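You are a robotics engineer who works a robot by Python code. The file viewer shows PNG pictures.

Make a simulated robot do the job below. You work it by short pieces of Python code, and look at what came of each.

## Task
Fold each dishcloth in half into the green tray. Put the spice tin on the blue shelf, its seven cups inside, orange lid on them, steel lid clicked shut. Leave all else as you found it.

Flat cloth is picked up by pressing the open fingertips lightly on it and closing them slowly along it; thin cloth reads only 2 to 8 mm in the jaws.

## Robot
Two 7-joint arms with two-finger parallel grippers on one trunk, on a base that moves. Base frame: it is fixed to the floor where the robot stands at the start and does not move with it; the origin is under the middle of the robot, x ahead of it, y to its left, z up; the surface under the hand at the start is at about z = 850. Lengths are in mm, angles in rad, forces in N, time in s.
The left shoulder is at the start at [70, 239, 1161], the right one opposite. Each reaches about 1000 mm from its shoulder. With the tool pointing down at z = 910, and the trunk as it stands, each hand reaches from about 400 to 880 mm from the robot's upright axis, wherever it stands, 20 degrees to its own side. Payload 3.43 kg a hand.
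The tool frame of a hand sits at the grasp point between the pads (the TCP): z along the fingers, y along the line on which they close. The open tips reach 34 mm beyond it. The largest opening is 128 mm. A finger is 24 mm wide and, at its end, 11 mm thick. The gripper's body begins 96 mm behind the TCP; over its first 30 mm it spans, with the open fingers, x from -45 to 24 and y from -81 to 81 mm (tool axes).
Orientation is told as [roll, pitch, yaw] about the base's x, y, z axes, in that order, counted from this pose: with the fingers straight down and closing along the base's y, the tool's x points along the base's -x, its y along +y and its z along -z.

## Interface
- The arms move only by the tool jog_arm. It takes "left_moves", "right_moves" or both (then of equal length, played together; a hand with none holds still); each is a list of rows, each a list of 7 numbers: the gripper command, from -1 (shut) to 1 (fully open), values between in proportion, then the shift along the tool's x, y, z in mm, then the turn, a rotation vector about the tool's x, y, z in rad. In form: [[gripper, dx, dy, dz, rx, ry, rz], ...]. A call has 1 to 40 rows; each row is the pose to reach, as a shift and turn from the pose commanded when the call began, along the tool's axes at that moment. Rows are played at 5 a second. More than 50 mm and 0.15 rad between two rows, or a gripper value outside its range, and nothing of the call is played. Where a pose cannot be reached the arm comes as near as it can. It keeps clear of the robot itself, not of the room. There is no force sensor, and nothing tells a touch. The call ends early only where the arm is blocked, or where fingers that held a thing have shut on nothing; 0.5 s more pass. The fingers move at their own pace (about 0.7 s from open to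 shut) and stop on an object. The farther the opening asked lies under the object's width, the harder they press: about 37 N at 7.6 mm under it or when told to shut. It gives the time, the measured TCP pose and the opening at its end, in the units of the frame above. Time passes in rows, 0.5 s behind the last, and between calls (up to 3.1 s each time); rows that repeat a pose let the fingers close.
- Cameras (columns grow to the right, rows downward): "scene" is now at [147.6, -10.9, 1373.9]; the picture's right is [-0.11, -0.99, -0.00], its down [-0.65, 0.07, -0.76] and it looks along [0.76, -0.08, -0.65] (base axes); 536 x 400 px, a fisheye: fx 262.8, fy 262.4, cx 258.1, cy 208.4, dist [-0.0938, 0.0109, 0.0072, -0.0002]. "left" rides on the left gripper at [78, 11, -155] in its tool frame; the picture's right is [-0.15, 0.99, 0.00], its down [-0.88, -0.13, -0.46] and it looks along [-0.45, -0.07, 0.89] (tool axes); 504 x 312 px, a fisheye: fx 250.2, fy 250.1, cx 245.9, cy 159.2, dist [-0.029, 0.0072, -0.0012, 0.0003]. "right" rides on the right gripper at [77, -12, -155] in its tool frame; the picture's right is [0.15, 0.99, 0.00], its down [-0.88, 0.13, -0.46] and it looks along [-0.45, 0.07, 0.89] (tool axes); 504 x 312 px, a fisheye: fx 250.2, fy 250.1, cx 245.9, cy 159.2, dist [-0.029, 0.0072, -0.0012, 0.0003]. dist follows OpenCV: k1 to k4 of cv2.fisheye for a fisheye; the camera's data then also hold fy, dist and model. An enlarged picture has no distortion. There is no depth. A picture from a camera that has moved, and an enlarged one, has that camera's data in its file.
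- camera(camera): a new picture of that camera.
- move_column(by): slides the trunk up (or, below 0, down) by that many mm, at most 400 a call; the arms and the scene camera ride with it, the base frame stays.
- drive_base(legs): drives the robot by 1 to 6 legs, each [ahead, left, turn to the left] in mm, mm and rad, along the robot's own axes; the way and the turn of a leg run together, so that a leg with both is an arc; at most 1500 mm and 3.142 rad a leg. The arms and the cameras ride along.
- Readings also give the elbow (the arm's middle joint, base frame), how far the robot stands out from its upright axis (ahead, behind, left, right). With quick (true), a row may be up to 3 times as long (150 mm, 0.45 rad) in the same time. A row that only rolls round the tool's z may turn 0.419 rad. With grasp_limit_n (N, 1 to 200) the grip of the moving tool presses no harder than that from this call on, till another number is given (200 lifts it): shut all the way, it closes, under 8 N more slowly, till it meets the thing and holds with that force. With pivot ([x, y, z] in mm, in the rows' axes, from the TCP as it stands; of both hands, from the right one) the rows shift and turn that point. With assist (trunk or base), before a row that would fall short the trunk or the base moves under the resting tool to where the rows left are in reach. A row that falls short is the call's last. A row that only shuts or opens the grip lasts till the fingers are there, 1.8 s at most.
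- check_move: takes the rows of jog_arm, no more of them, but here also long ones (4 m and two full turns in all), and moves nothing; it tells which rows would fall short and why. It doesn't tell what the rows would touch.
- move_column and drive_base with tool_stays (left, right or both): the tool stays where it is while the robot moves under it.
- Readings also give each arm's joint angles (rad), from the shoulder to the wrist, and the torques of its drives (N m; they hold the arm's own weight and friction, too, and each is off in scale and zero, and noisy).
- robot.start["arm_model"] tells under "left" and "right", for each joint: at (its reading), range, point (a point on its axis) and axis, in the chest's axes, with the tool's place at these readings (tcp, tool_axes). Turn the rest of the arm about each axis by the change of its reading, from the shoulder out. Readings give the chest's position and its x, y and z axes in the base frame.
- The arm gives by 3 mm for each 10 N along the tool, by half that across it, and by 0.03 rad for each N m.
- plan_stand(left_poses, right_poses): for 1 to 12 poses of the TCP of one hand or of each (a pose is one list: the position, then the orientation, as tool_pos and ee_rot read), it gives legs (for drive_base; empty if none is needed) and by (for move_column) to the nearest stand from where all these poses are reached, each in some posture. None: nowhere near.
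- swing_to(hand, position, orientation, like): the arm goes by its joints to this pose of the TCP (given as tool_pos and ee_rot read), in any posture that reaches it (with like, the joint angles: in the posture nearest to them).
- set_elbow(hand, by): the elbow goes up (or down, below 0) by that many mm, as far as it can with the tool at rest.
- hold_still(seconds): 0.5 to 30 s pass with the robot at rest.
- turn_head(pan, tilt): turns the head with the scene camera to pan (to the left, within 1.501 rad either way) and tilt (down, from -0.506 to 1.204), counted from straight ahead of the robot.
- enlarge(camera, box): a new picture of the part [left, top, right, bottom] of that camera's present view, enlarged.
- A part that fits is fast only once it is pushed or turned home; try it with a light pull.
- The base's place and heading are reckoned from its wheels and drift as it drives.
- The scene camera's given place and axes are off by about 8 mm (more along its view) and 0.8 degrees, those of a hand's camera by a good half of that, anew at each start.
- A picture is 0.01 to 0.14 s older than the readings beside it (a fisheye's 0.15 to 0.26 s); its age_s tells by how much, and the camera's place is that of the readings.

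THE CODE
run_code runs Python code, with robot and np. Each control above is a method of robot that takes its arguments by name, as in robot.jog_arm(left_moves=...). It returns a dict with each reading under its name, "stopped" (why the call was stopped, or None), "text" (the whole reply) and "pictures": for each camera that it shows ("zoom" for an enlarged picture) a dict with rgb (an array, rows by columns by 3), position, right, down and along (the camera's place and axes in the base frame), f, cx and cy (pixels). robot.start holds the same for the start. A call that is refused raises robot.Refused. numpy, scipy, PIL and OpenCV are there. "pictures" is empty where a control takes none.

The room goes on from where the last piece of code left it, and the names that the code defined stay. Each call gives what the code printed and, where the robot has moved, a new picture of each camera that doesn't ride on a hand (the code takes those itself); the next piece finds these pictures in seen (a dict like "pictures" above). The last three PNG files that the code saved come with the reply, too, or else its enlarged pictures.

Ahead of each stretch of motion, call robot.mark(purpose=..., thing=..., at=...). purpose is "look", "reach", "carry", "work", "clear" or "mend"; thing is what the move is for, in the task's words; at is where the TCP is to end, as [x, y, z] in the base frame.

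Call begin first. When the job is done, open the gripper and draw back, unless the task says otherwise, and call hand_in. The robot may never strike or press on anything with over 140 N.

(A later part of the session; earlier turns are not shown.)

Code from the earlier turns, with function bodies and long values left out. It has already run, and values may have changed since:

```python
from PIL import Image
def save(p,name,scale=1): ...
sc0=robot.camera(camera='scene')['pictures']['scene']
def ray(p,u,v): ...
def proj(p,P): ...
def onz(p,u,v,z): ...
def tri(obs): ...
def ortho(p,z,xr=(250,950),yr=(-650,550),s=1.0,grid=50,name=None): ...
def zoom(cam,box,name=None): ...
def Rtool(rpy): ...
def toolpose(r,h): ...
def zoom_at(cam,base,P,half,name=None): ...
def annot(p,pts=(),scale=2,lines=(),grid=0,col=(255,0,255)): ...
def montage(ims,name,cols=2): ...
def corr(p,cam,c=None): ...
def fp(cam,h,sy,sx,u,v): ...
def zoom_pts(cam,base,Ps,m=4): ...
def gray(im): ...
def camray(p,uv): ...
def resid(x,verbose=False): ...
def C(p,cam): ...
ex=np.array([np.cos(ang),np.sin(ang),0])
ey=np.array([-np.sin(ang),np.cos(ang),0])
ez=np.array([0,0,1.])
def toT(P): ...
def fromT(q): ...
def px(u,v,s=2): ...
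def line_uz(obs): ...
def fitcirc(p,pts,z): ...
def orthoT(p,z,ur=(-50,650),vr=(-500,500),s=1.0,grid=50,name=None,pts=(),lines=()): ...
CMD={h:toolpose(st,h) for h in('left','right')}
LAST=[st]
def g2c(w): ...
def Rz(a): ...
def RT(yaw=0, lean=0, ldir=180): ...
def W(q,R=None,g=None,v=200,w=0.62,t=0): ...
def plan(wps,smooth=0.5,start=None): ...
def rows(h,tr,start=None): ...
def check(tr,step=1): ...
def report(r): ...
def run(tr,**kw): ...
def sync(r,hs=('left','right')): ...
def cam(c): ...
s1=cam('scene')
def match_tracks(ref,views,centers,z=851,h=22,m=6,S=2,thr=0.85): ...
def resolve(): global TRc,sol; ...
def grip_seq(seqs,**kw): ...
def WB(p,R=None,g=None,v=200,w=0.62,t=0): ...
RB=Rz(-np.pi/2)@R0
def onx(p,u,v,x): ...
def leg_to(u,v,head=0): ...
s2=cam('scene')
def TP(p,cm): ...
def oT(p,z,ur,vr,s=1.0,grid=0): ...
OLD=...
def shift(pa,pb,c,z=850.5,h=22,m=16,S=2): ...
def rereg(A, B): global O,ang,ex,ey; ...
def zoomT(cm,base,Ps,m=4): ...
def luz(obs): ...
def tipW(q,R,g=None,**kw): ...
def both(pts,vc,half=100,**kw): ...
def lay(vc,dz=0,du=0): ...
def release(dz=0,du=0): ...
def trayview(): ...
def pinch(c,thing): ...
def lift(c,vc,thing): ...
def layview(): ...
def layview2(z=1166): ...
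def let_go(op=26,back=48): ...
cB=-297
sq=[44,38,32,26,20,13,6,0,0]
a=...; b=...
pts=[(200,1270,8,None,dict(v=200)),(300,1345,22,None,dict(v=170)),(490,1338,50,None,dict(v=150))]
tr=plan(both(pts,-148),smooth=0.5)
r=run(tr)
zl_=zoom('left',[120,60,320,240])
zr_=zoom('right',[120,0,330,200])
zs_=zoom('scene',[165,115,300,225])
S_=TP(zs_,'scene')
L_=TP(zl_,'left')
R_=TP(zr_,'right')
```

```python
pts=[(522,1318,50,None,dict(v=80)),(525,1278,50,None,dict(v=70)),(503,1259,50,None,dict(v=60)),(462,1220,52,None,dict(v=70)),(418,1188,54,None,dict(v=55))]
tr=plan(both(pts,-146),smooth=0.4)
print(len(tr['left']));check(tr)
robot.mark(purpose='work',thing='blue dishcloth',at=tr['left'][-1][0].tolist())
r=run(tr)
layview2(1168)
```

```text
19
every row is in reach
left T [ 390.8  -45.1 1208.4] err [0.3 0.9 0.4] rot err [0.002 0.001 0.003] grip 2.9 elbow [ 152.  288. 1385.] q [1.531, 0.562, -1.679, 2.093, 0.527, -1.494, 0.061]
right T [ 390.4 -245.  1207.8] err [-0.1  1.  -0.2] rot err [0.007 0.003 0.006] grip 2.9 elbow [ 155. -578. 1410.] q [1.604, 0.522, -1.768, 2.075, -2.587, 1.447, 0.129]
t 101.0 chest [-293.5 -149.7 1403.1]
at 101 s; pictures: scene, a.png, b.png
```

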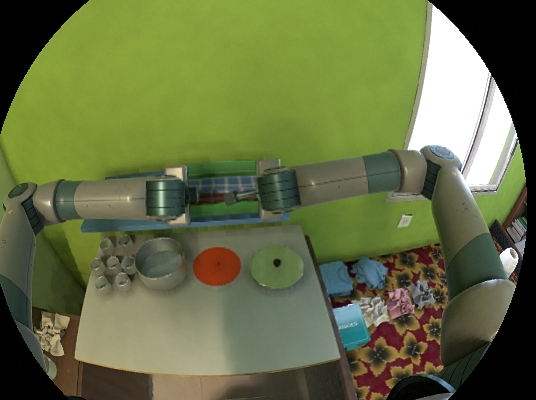

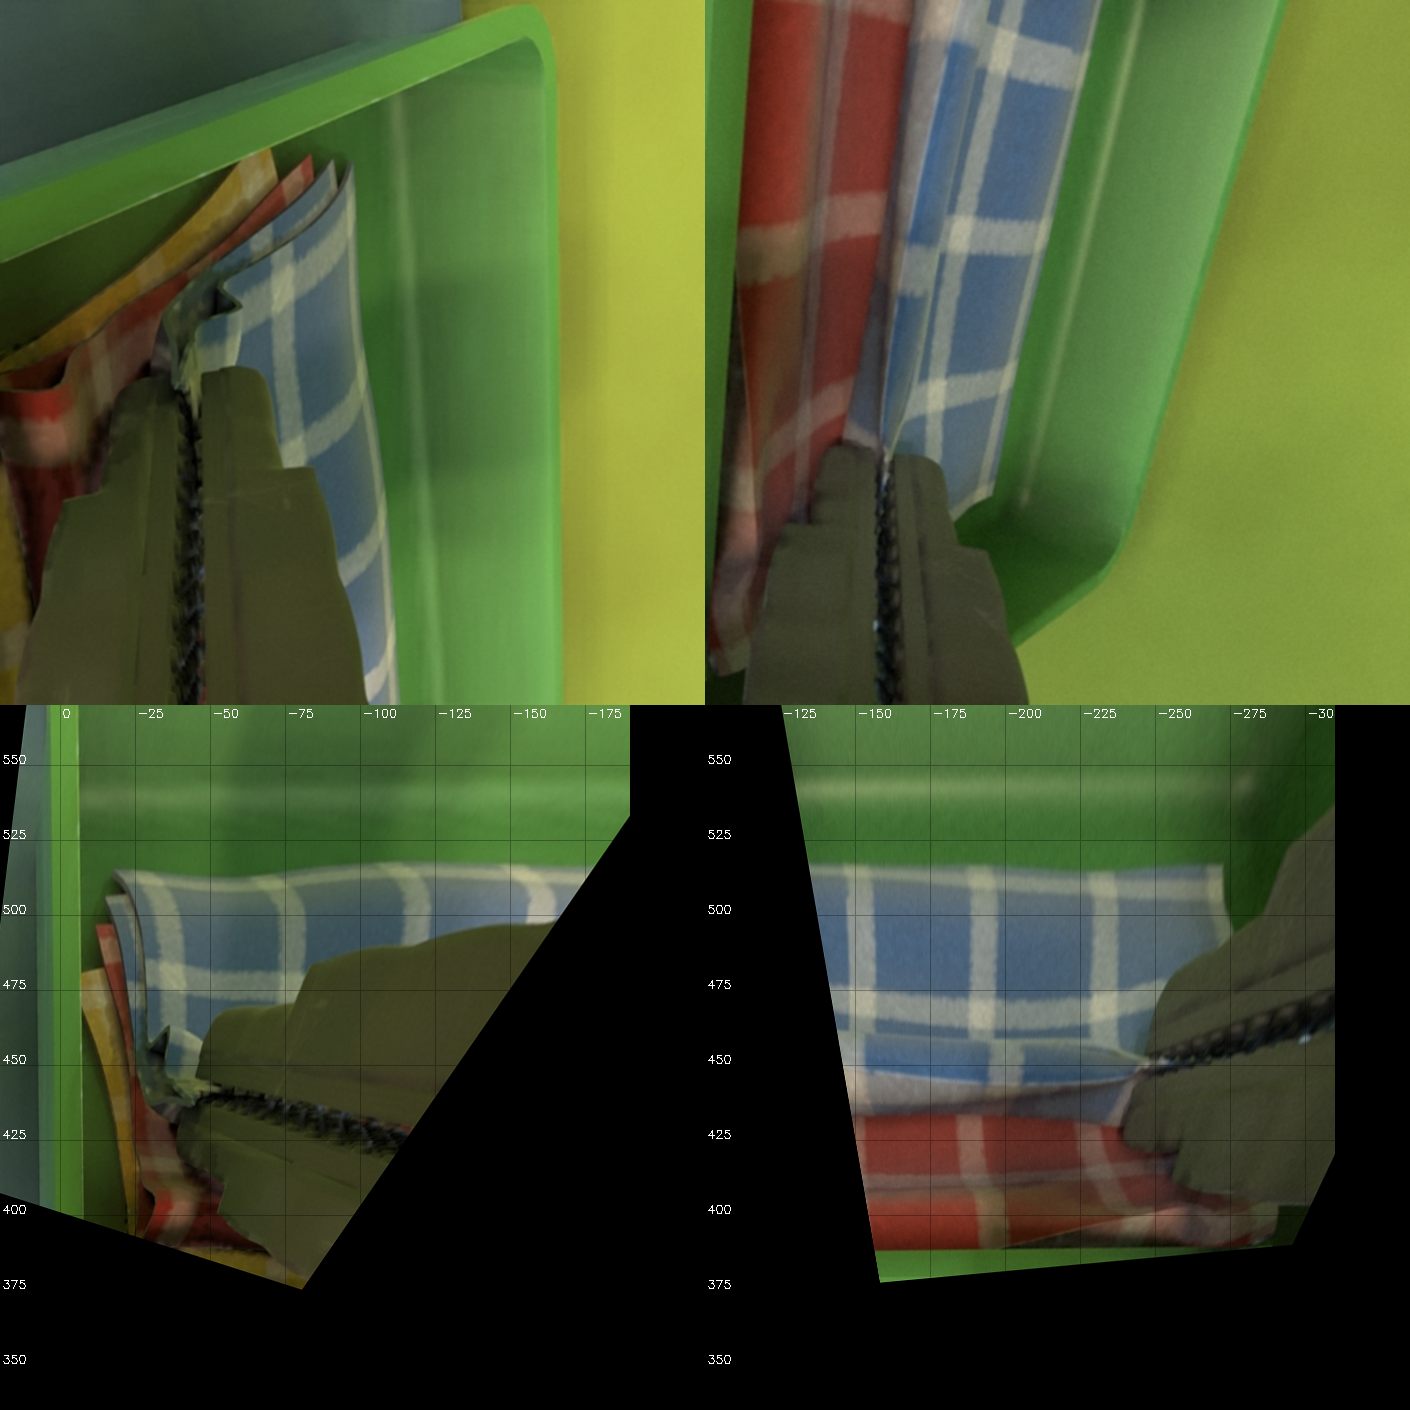

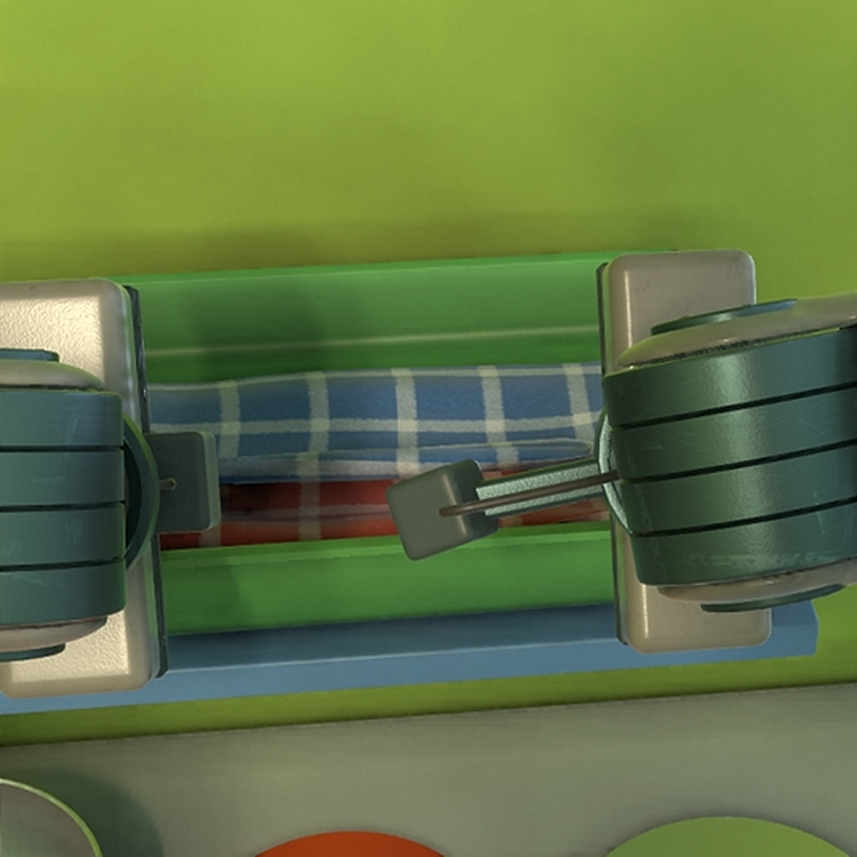

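```python
tr=let_go(op=24,back=70)
robot.mark(purpose='clear',thing='blue dishcloth',at=tr['left'][-1][0].tolist())
r=run(tr)
layview2(1170)
```

```text
left T [ 338.5  -45.1 1256.3] err [-0.   0.9  0.7] rot err [0.002 0.001 0.003] grip 23.8 elbow [ 150.  292. 1414.] q [1.6, 0.572, -1.63, 2.26, 0.625, -1.644, 0.112]
right T [ 338.5 -245.4 1255.2] err [-0.1  0.6 -0.4] rot err [ 0.001 -0.004  0.001] grip 23.0 elbow [ 151. -581. 1437.] q [1.665, 0.532, -1.712, 2.244, -2.505, 1.6, 0.178]
t 104.3 chest [-293.9 -149.5 1404.8]
at 104 s; pictures: scene, a.png, b.png
```

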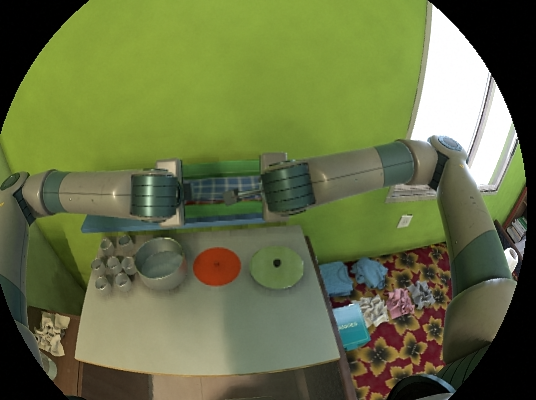

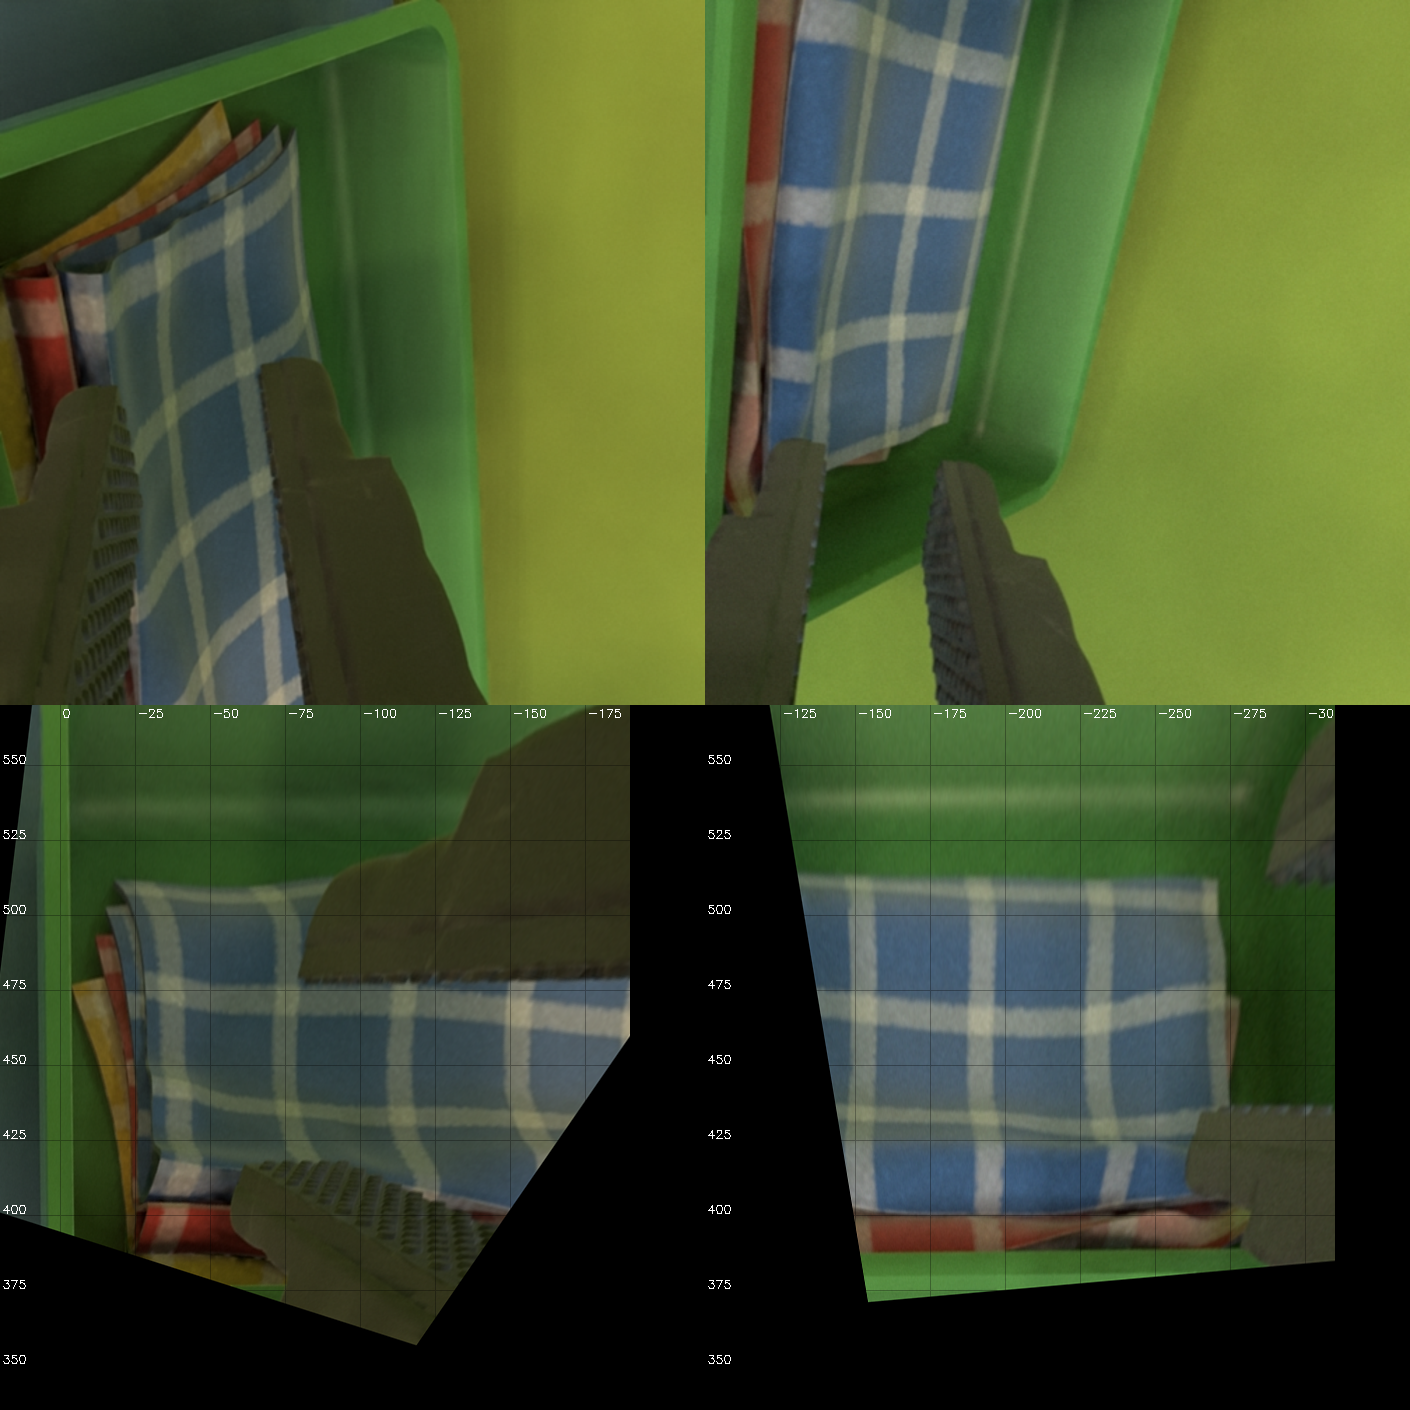

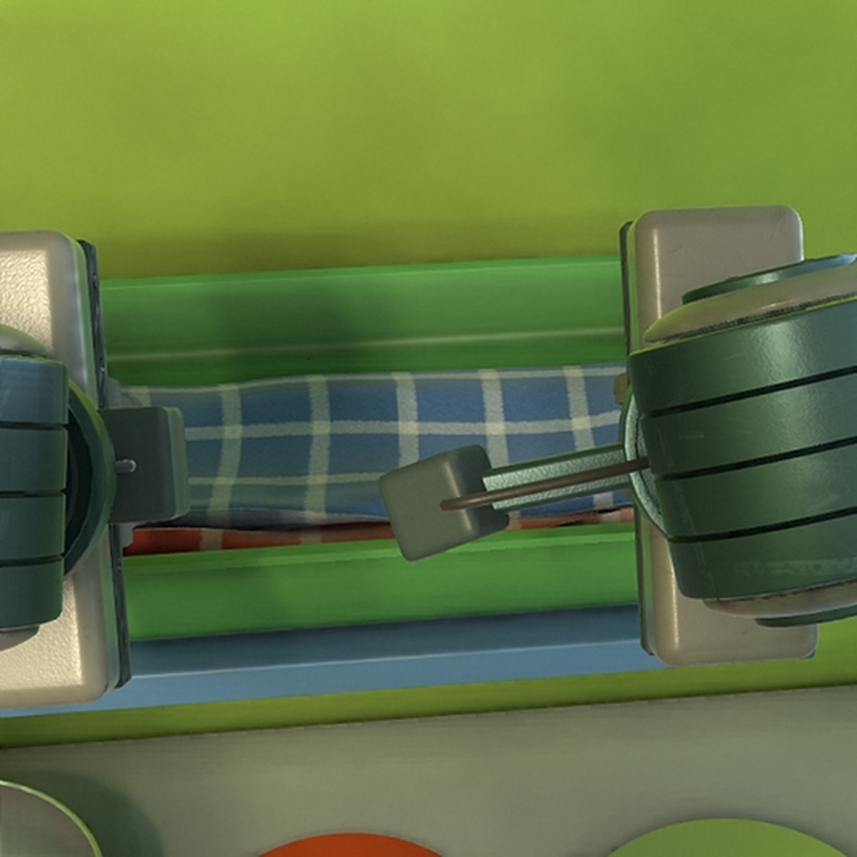

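```python
sN=cam('scene')
zc1=zoom('scene',[82,228,152,298]);ztn=zoom('scene',[125,228,195,298]);zo2=zoom('scene',[186,236,248,298]);zs2=zoom('scene',[244,234,310,300]);zws=zoom('scene',[0,205,70,275])
def circ(c,r,z,n=90,a0=0,a1=360):
    t=np.radians(np.linspace(a0,a1,n));return np.c_[c[0]+r*np.cos(t),c[1]+r*np.sin(t),np.full(n,z)]
ims=[Image.fromarray(oT(TP(zc1,'scene'),894,(270,580),(200,460),s=2.4,grid=25)),Image.fromarray(oT(OLD['zcu'],894,(270,580),(200,460),s=2.4,grid=25))]
montage(ims,'a.png')
montage([annot(ztn,scale=1.3),annot(zws,scale=1.3),annot(zo2,scale=1.3),annot(zs2,scale=1.3)],'b.png')
save(s1,'c.png',2.5)
```

```text
at 104 s; pictures: a.png, b.png, c.png
```

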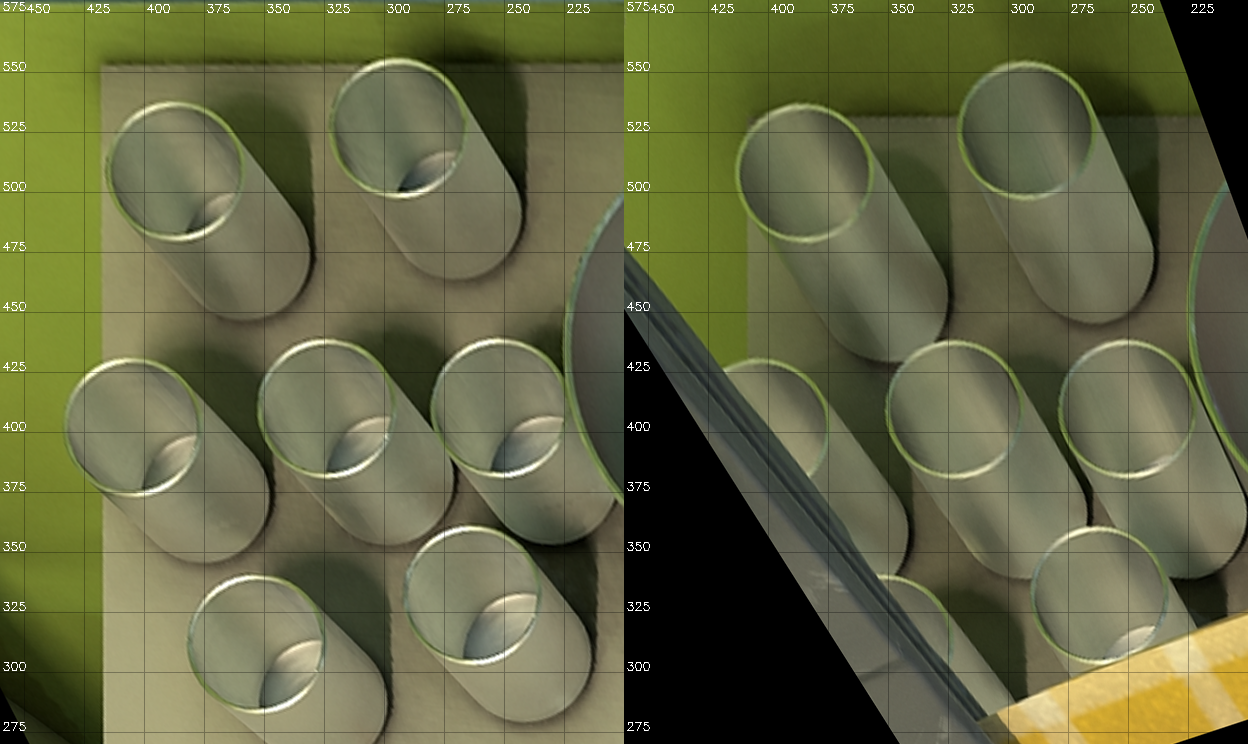

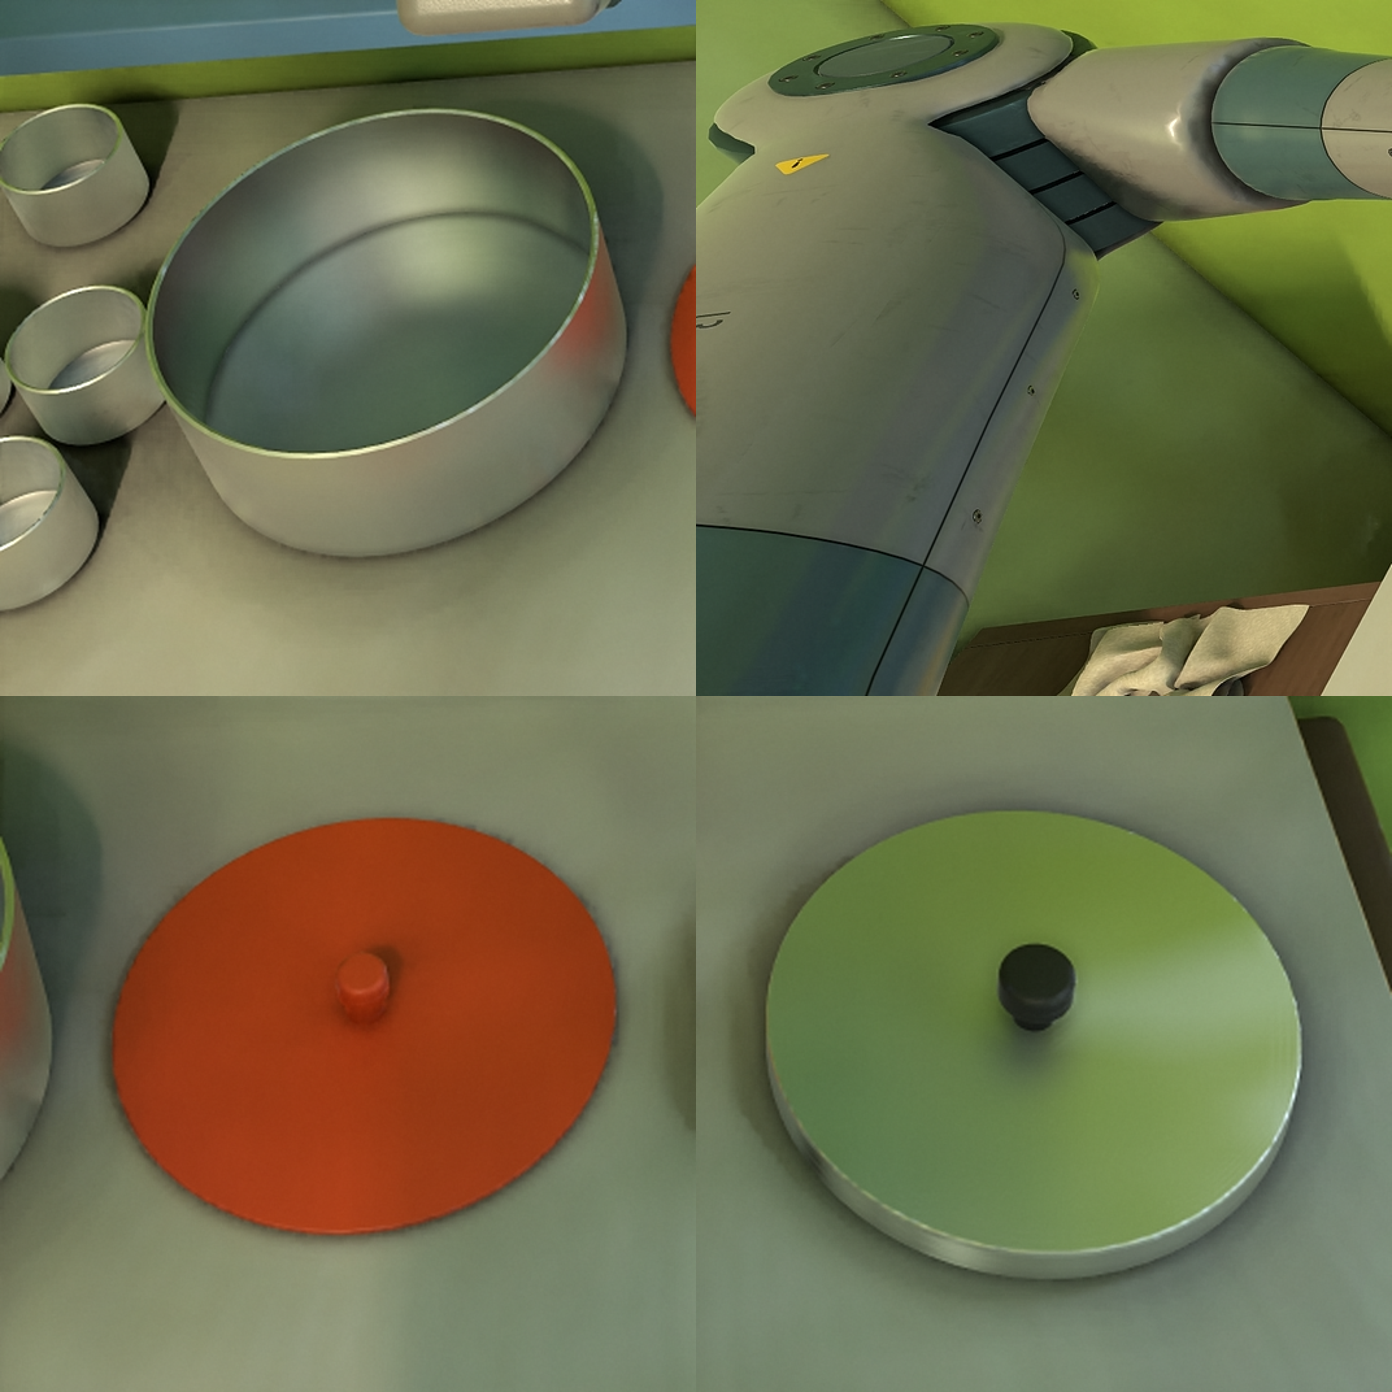

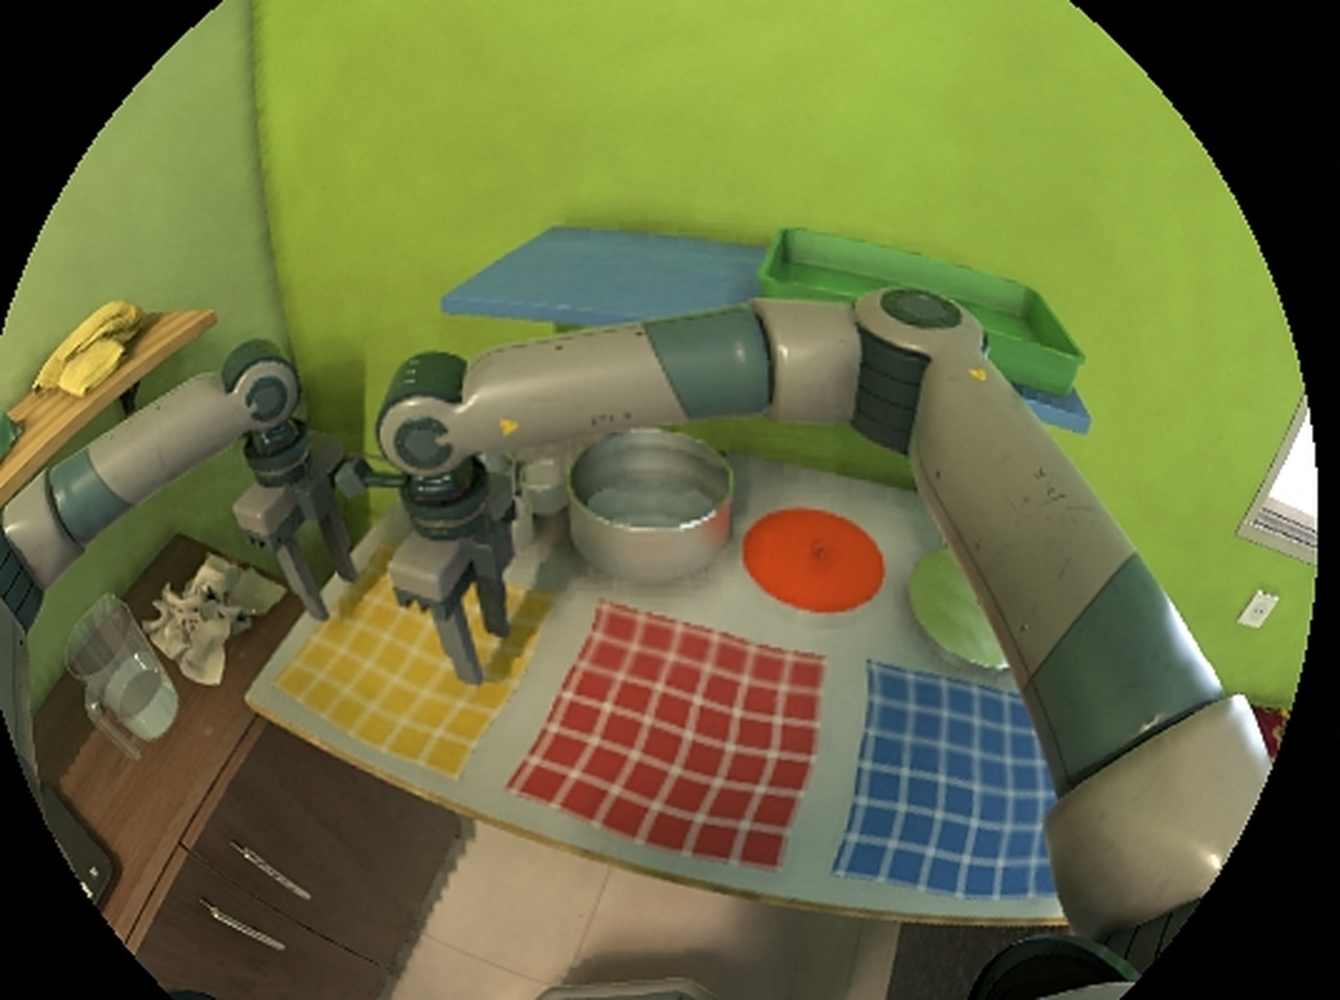

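```python
from scipy.ndimage import map_coordinates, gaussian_filter
from scipy.optimize import minimize
X,e=tri([(C(s1,'scene'),*px(216,311,2.5)),(C(s2,'scene'),*px(42,603,2.5))]);print('wood shelf corner',toT(X),e)
def samp(img,p,P):
    uv=proj(p,P);return np.stack([map_coordinates(img[...,k],[uv[...,1],uv[...,0]],order=1,mode='nearest') for k in range(3)],-1)
def prep(p,sig=0.8):
    if 'flt' not in p: p['flt']=gaussian_filter(p['rgb'].astype(np.float32),(sig,sig,0))
    return p['flt']
def ring_pts(c,r,t,n=None):
    if n is None: a,b=np.array([1.,0,0]),np.array([0,1.,0])
    else:
        n=np.asarray(n,float)/np.linalg.norm(n);a=np.cross([0,1.,0],n);a/=np.linalg.norm(a);b=np.cross(n,a)
    return np.asarray(c,float)+r*(np.cos(t)[:,None]*a+np.sin(t)[:,None]*b)
def ridge_score(p,c,r,w=1.6,n=None,t=None,mode='ridge'):
    img=prep(p);t=np.linspace(0,2*np.pi,120,endpoint=False) if t is None else t
    if mode=='ridge':
        m,i,o=[samp(img,p,ring_pts(c,rr,t,n)) for rr in(r,r-w,r+w)]
        s=np.clip(((m-i)*(m-o)).sum(-1),0,None)**0.25
    else:
        i,o=[samp(img,p,ring_pts(c,rr,t,n)) for rr in(r-w,r+w)]
        s=np.linalg.norm(i-o,axis=-1)**0.6
    return s.mean()
def fit_ring(ps,c,r,fitz=False,fitr=False,rng=4,w=1.6,mode='ridge',t=None):
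    c=np.array(c,float)
    f=lambda x:-sum(ridge_score(p,c+[x[0],x[1],x[2] if fitz else 0],r+(x[3] if fitr else 0),w,t=t,mode=mode) for p in ps)
    g=np.arange(-rng,rng+.1,1.0);best=min(((f([a,b,0,0]),a,b) for a in g for b in g))
    x0=np.array([best[1],best[2],0,0.])
    s=minimize(f,x0,method='Nelder-Mead',options=dict(initial_simplex=np.vstack([x0,x0+0.7*np.eye(4)]),xatol=0.02,fatol=1e-3))
    x=s.x;return c+[x[0],x[1],x[2] if fitz else 0],r+(x[3] if fitr else 0),-s.fun/len(ps)
cups0={1:(312,353),2:(332,263),3:(410,252),4:(410,324),5:(402,404),6:(527,294),7:(509,387)}
Pc=TP(zc1,'scene');CUP={}
for k,c in cups0.items():
    ps=[Pc,OLD['zcu'] if k in(2,3,4,6,7) else OLD['za']]
    a=fit_ring(ps,[*c,894],27.8,True,True);CUP[k]=a[0];print(k,a[0].round(1),round(a[1],2),round(a[2],2))
Pt=TP(ztn,'scene')
a=fit_ring([Pt,OLD['zb']],[408,111,928],93.8,True,True,rng=6);print('tin',a);TIN0=a[0]
Po=TP(zo2,'scene');Ps=TP(zs2,'scene')
a=fit_ring([Po,OLD['zor']],[415,-92,852],89,True,True,rng=10,mode='edge',w=0.8);print('orange',a);OR0=a[0];ORr=a[1]
a=fit_ring([Ps,OLD['zsl']],[385,-312,866],98,True,True,rng=12,mode='edge',w=0.8);print('steel',a);SL0=a[0];SLr=a[1]
montage([annot(Pt,lines=[circ(TIN0,94.7,TIN0[2]),circ(TIN0,94.7,850)],scale=1.3),annot(Pc,lines=[circ(c,28.8,c[2]) for c in CUP.values()]+[circ(c,28.8,850) for c in CUP.values()],scale=1.3),annot(Po,lines=[circ(OR0,ORr,OR0[2])],scale=1.3),annot(Ps,lines=[circ(SL0,SLr,SL0[2]),circ(SL0,SLr,850)],scale=1.3)],'a.png')
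```

```text
wood shelf corner [ 269.44   628.327 1165.836] [3.9737179024466034, 3.973717902446643]
1 [312.2 353.  893.4] 27.98 5.75
2 [331.9 262.7 894.1] 27.79 5.9
3 [411.4 251.6 892.5] 27.86 6.33
4 [411.  324.  892.8] 27.91 5.45
5 [403.  404.3 893. ] 27.84 4.55
6 [528.2 294.1 892.2] 27.75 4.8
7 [511.8 387.5 891.2] 27.93 4.78
tin (array([408.802, 112.658, 926.39 ]), np.float64(93.65281430059436), np.float64(6.562999725341797))
orange (array([416.695, -92.29 , 851.663]), np.float64(89.21149385264843), np.float64(11.288076400756836))
steel (array([ 385.822, -307.513,  864.166]), np.float64(97.86197994031413), np.float64(10.544612884521484))
at 104 s; pictures: a.png
```

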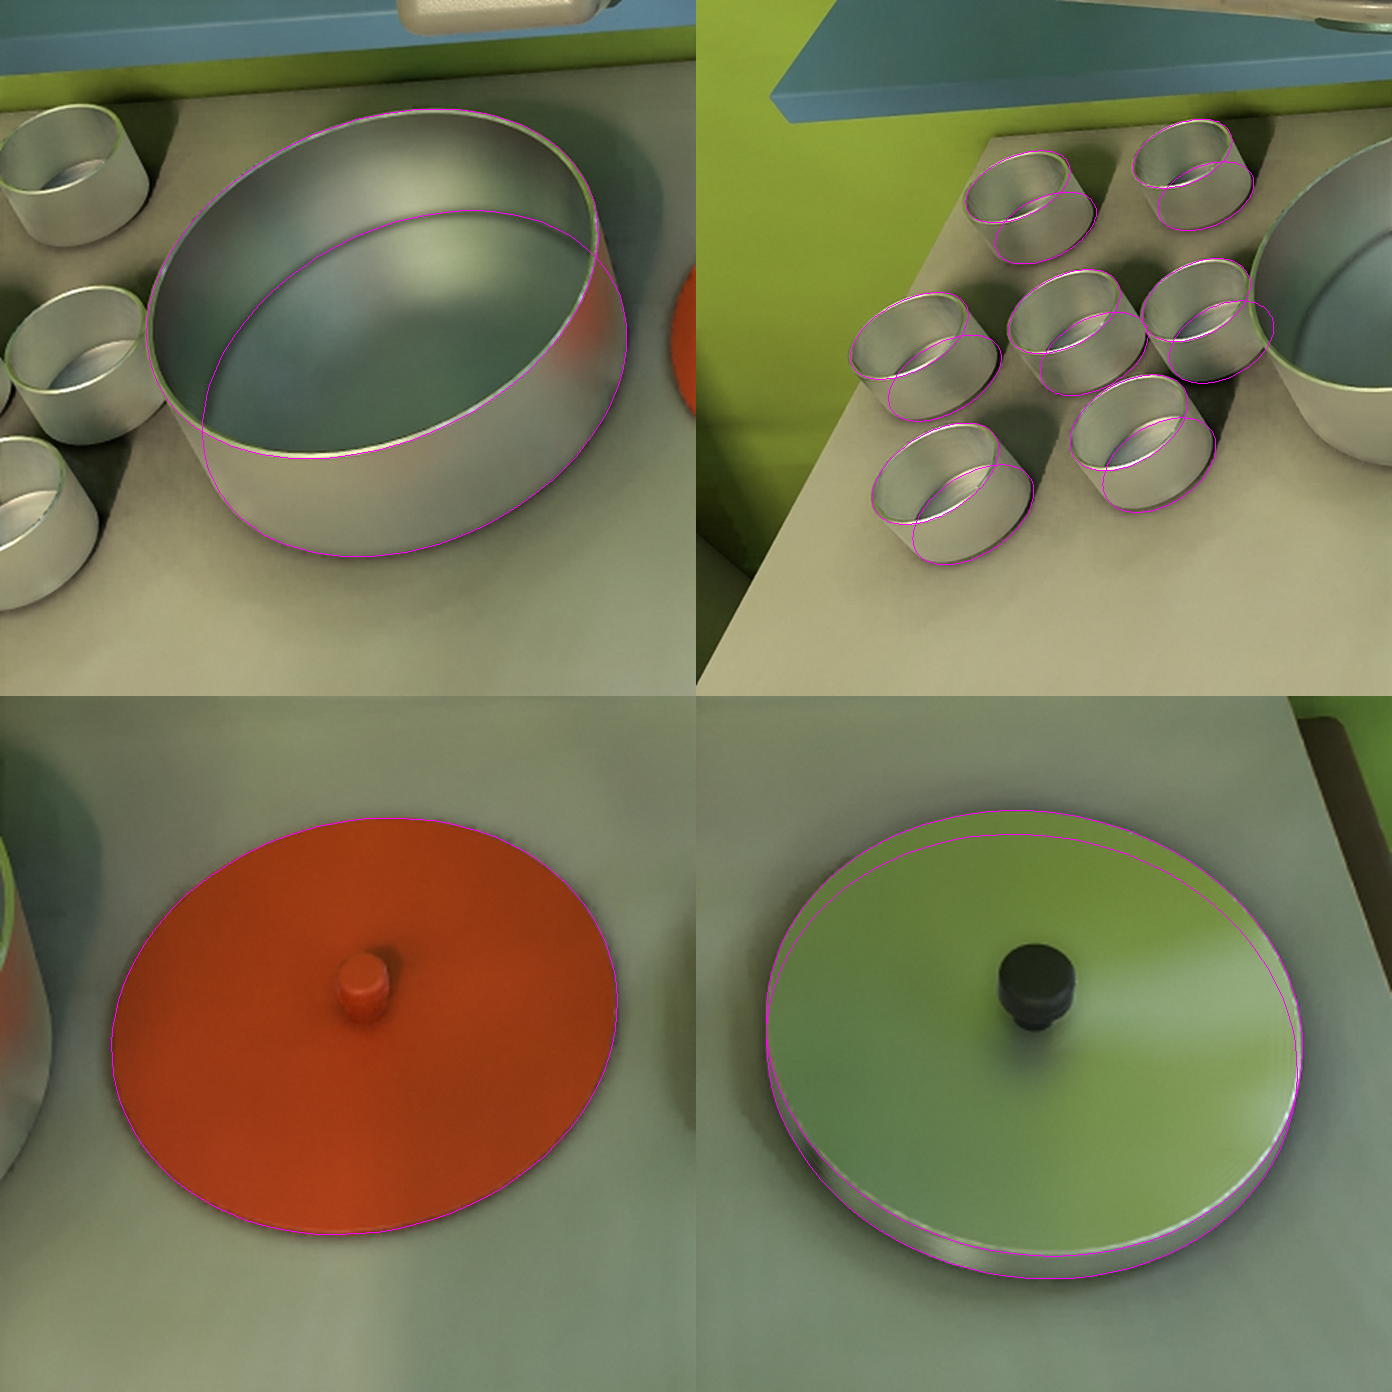

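```python
def boxpts(x,y,z,n=4):
    g=np.array([[a,b,c] for a in np.linspace(*x,3) for b in np.linspace(*y,n) for c in np.linspace(*z,3)]);return g
def boxlines(x,y,z):
    L=[]
    for c in z: L.append([[x[0],y[0],c],[x[1],y[0],c],[x[1],y[1],c],[x[0],y[1],c],[x[0],y[0],c]])
    for a in x:
        for b in y: L.append([[a,b,z[0]],[a,b,z[1]]])
    return L
def hand_boxes(h,g):
    s=1 if h=='left' else -1;w=g/2
    return {'tipA':((-12,12),(w,w+11),(7,34)),'tipB':((-12,12),(-w-11,-w),(7,34)),'finA':((-13,13),(w,w+18),(-96,7)),'finB':((-13,13),(-w-18,-w),(-96,7)),
            'body':((-24,24),(-max(70,w+18),max(70,w+18)),(-148,-96)),'box':((-47,-24),(-20,20),(-150,-112)),'cam':((62,108),(s*11-20,s*11+20),(-196,-150))}
def Tpose(h,pr=None):
    p,R=CMD[h] if pr is None else pr;return toT(p),np.stack([ex,ey,ez])@R
P2=TP(s2,'scene')
zbig=zoom('scene',[60,130,400,290]);
L=[]
for h,pp in(('left',[500,100,1090]),('right',[500,-100,1090])):
    p=np.array(pp)+[-1,0,1];R=RB
    for b in hand_boxes(h,2).values(): L+=[np.array(l)@R.T+p for l in boxlines(*b)]
    for z in(-150,-190): L.append(circ((0,0),42,z)@R.T+p)
    c=np.array([0,0,-236.])@R.T+p;d=c-sc0['position'];d/=np.linalg.norm(d);L.append(ring_pts(c,58,np.linspace(0,6.3,60),d))
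q=dict(C(sc0,'scene'));q['rgb']=s2['rgb']
annot(q,lines=L,scale=4).crop((400,100,1400,1000)).save('a.png')
```

```text
at 104 s; pictures: a.png
```

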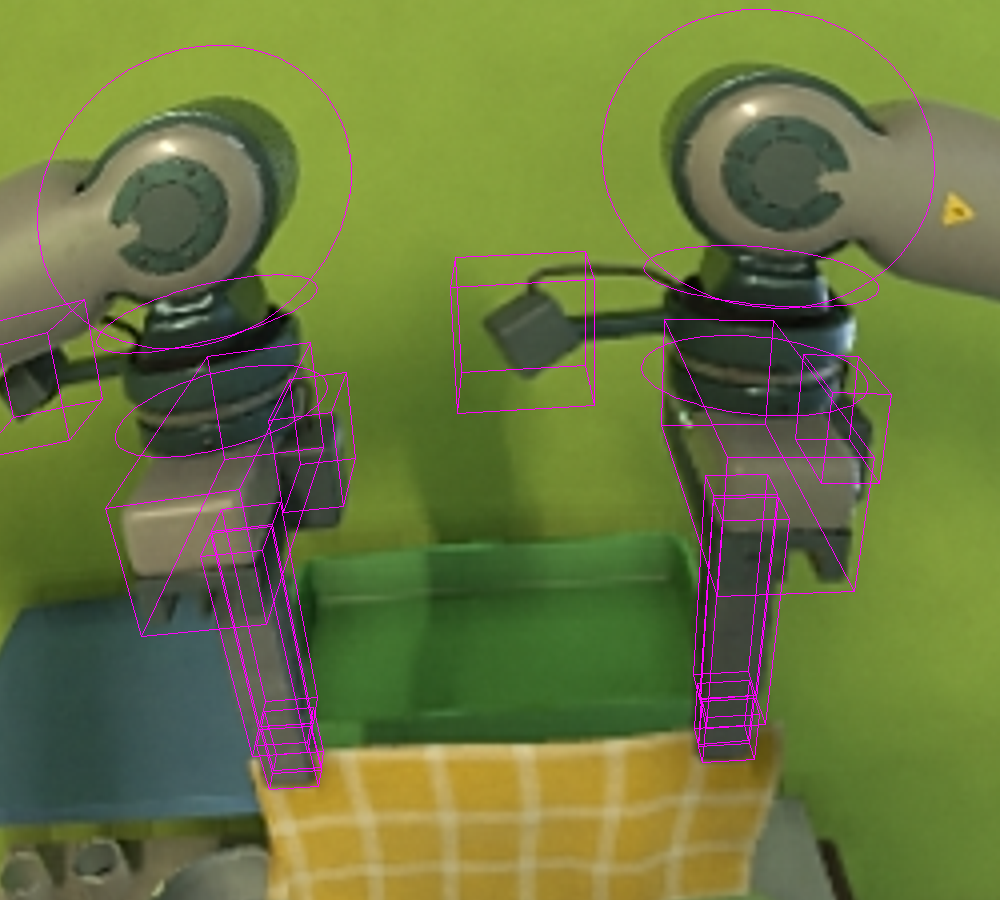

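```python
OBS={'shelf':((330,601),(-308,308),(1141,1159)),'wall':((601,900),(-1500,1500),(0,2500)),'tray':((343,554),(-298,13),(1159,1203)),
     'table':((0,601),(-450,450),(820,850)),'wood':((-700,275),(620,900),(1140,1230)),'brk1':((400,601),(-260,-180),(1010,1141)),'brk2':((400,601),(180,260),(1010,1141))}
def dbox(P,b):
    lo=np.array([x[0] for x in b]);hi=np.array([x[1] for x in b]);d=np.maximum(lo-P,P-hi)
    return np.linalg.norm(np.maximum(d,0),axis=-1)+np.minimum(d.max(-1),0)
def elbow_pred(h,Wr,chest=None):
    ch=toT(LAST[0]['chest position']) if chest is None else np.array(chest,float);s=1 if h=='left' else -1
    S=ch+[66,s*239,0];D=Wr-S;L=np.linalg.norm(D);d=D/L;a=(429.5**2-338**2+L*L)/(2*L);o=np.sqrt(max(429.5**2-a*a,0))
    n=np.cross([0,0,1.],d)*s;n/=np.linalg.norm(n);return S,S+d*a+n*o,L
def clear(tr,chest=None,skip=(),held=None,thr=45):
    for h,t in tr.items():
        best={};Ls=[]
        for i,(p,R,g) in enumerate(t):
            p,R=Tpose(h,(p,R));Wr=p-236*R[:,2];S,E,L=elbow_pred(h,Wr,chest);Ls.append(L)
            parts={k:(boxpts(*b,n=7)@R.T+p,0) for k,b in hand_boxes(h,g).items()}
            parts['ring']=(p-np.linspace(150,200,3)[:,None]*R[:,2],38);parts['wrist']=(Wr[None],50)
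            parts['fore']=(Wr+np.linspace(0.1,1,14)[:,None]*(E-Wr),42);parts['elbow']=(E[None],62);parts['upper']=(S+np.linspace(0,1,10)[:,None]*(E-S),55)
            if held is not None and h in held: parts['held']=(held[h]@R.T+p,0)
            for k,(P,rad) in parts.items():
                for o,b in OBS.items():
                    if o in skip: continue
                    d=dbox(P,b).min()-rad
                    if d<best.get((k,o),(1e9,))[0]: best[k,o]=(d,i)
        print(h,len(t),'rows; reach',round(min(Ls)),round(max(Ls)),[(k,o,round(d),i) for (k,o),(d,i) in sorted(best.items(),key=lambda x:x[1][0]) if d<thr])
# the shelf bracket seen at the start
for a in[(335,222),(300,220),(285,240),(0,292)]:
    d=ray(OLD['zl'],*px(*a));o=OLD['zl']['position'];print(a,(o+d*(600-o[0])/d[0]).round(0))
d=ray(OLD['zl'],*px(0,292));
for v in(-180,-200,-220): print((o+d*(v-o[1])/d[1]).round(0))
```

```text
(335, 222) [ 600. -245. 1021.]
(300, 220) [ 600. -262. 1022.]
(285, 240) [ 600. -258. 1032.]
(0, 292) [ 600. -347. 1065.]
[ 427. -180. 1113.]
[ 448. -200. 1107.]
[ 469. -220. 1102.]
at 104 s; pictures: none, as the robot has not moved
```

```python
OBS.pop('brk1');OBS.pop('brk2')
for s,nm in((-1,'R'),(1,'L')):
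    for i,f in enumerate(np.linspace(0,1,9)):
        u=598-220*f;z=1025+116*f;OBS[f'brk{nm}{i}']=((u-15,u+15),(s*253-12,s*253+12),(z-12,1141))
def dirv(a): return np.array([np.cos(np.radians(a)),np.sin(np.radians(a)),0])
phi=235;RTIN=RT(phi-90-180,28,phi-90)
pin=TIN0+93.7*dirv(phi);print(pin)
Rpark=RT(0,20)
tr=plan({'left':[tipW([255,-25,1235],RT(-80,42,175),26,v=220),tipW([235,30,1030],RT(-45,30,150),30,v=220),tipW([pin[0]-35,pin[1]+10,950],RTIN,30,v=160),tipW([pin[0],pin[1],942],RTIN,30,v=90)],
         'right':[tipW([255,-260,1245],RT(-75,42),30),tipW([190,-310,1100],RT(-30,28),40),W([165,-320,1085],RT(-5,21),40),W([160,-320,1080],Rpark,40)]},smooth=0.6)
clear(tr);check(tr)
```

```text
[355.058  35.904 926.39 ]
left 19 rows; reach 323 529 [('tipB', 'tray', 14, 0), ('box', 'shelf', 14, 17), ('ring', 'shelf', 19, 18), ('body', 'shelf', 23, 15), ('wrist', 'shelf', 32, 18), ('finB', 'tray', 35, 0), ('tipA', 'tray', 41, 1)]
right 19 rows; reach 308 396 [('tipB', 'tray', 15, 0), ('finB', 'tray', 35, 0), ('tipA', 'tray', 43, 0)]
every row is in reach
at 104 s; pictures: scene
```

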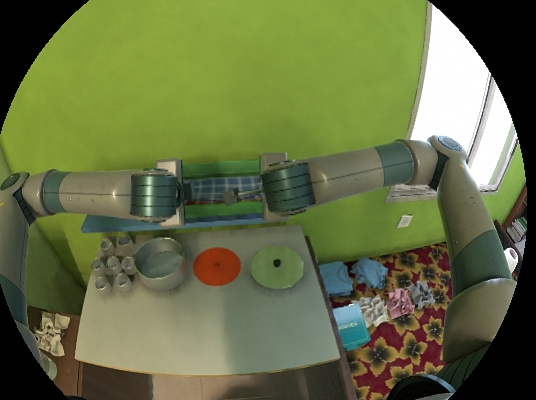

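```python
RTIN=RT(phi-90-180,32,phi-90)
tr=plan({'left':[tipW([255,-25,1235],RT(-80,44,175),26,v=220),tipW([235,30,1030],RT(-45,34,150),30,v=220),tipW([pin[0]-35,pin[1]+10,950],RTIN,30,v=160),tipW([pin[0],pin[1],943],RTIN,30,v=90)],
         'right':[tipW([255,-260,1245],RT(-75,42),30),tipW([190,-310,1100],RT(-30,28),40),W([165,-320,1085],RT(-5,21),40),W([160,-320,1080],Rpark,40)]},smooth=0.6)
clear(tr)
robot.mark(purpose='reach',thing='spice tin',at=tr['left'][-1][0].tolist())
r=run(tr)
l3=cam('left');P3=TP(l3,'left')
zl_=zoom('left',[130,60,400,250]);Z=TP(zl_,'left')
annot(Z,lines=[circ(TIN0,93.65,TIN0[2])],scale=2).save('a.png')
zs_=zoom('scene',[165,145,295,230]);montage([annot(zs_,scale=1.4),Image.fromarray(oT(TP(zs_,'scene'),1172,(300,570),(-310,20),s=2.1,grid=25))],'b.png');save(l3,'c.png',2)
```

```text
left 19 rows; reach 315 521 [('tipB', 'tray', 14, 0), ('box', 'shelf', 20, 18), ('body', 'shelf', 30, 16), ('ring', 'shelf', 31, 18), ('finB', 'tray', 34, 0), ('tipA', 'tray', 41, 1), ('wrist', 'shelf', 43, 18)]
right 19 rows; reach 308 396 [('tipB', 'tray', 15, 0), ('finB', 'tray', 35, 0), ('tipA', 'tray', 43, 0)]
left T [341.   47.2 972.1] err [0.7 1.  0.3] rot err [ 0.004  0.    -0.003] grip 29.5 elbow [  43.  387. 1250.] q [1.049, 0.845, -1.477, 1.855, 0.862, -0.89, 0.552]
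right T [ 160.1 -318.2 1079.5] err [ 0.1  1.8 -0.5] rot err [-0.003 -0.002  0.   ] grip 38.2 elbow [ 128. -622. 1442.] q [1.73, 0.63, -2.143, 2.461, -2.227, 1.295, -1.173]
t 108.6 chest [-294.4 -149.  1401.3]
at 109 s; pictures: scene, a.png, b.png, c.png
```

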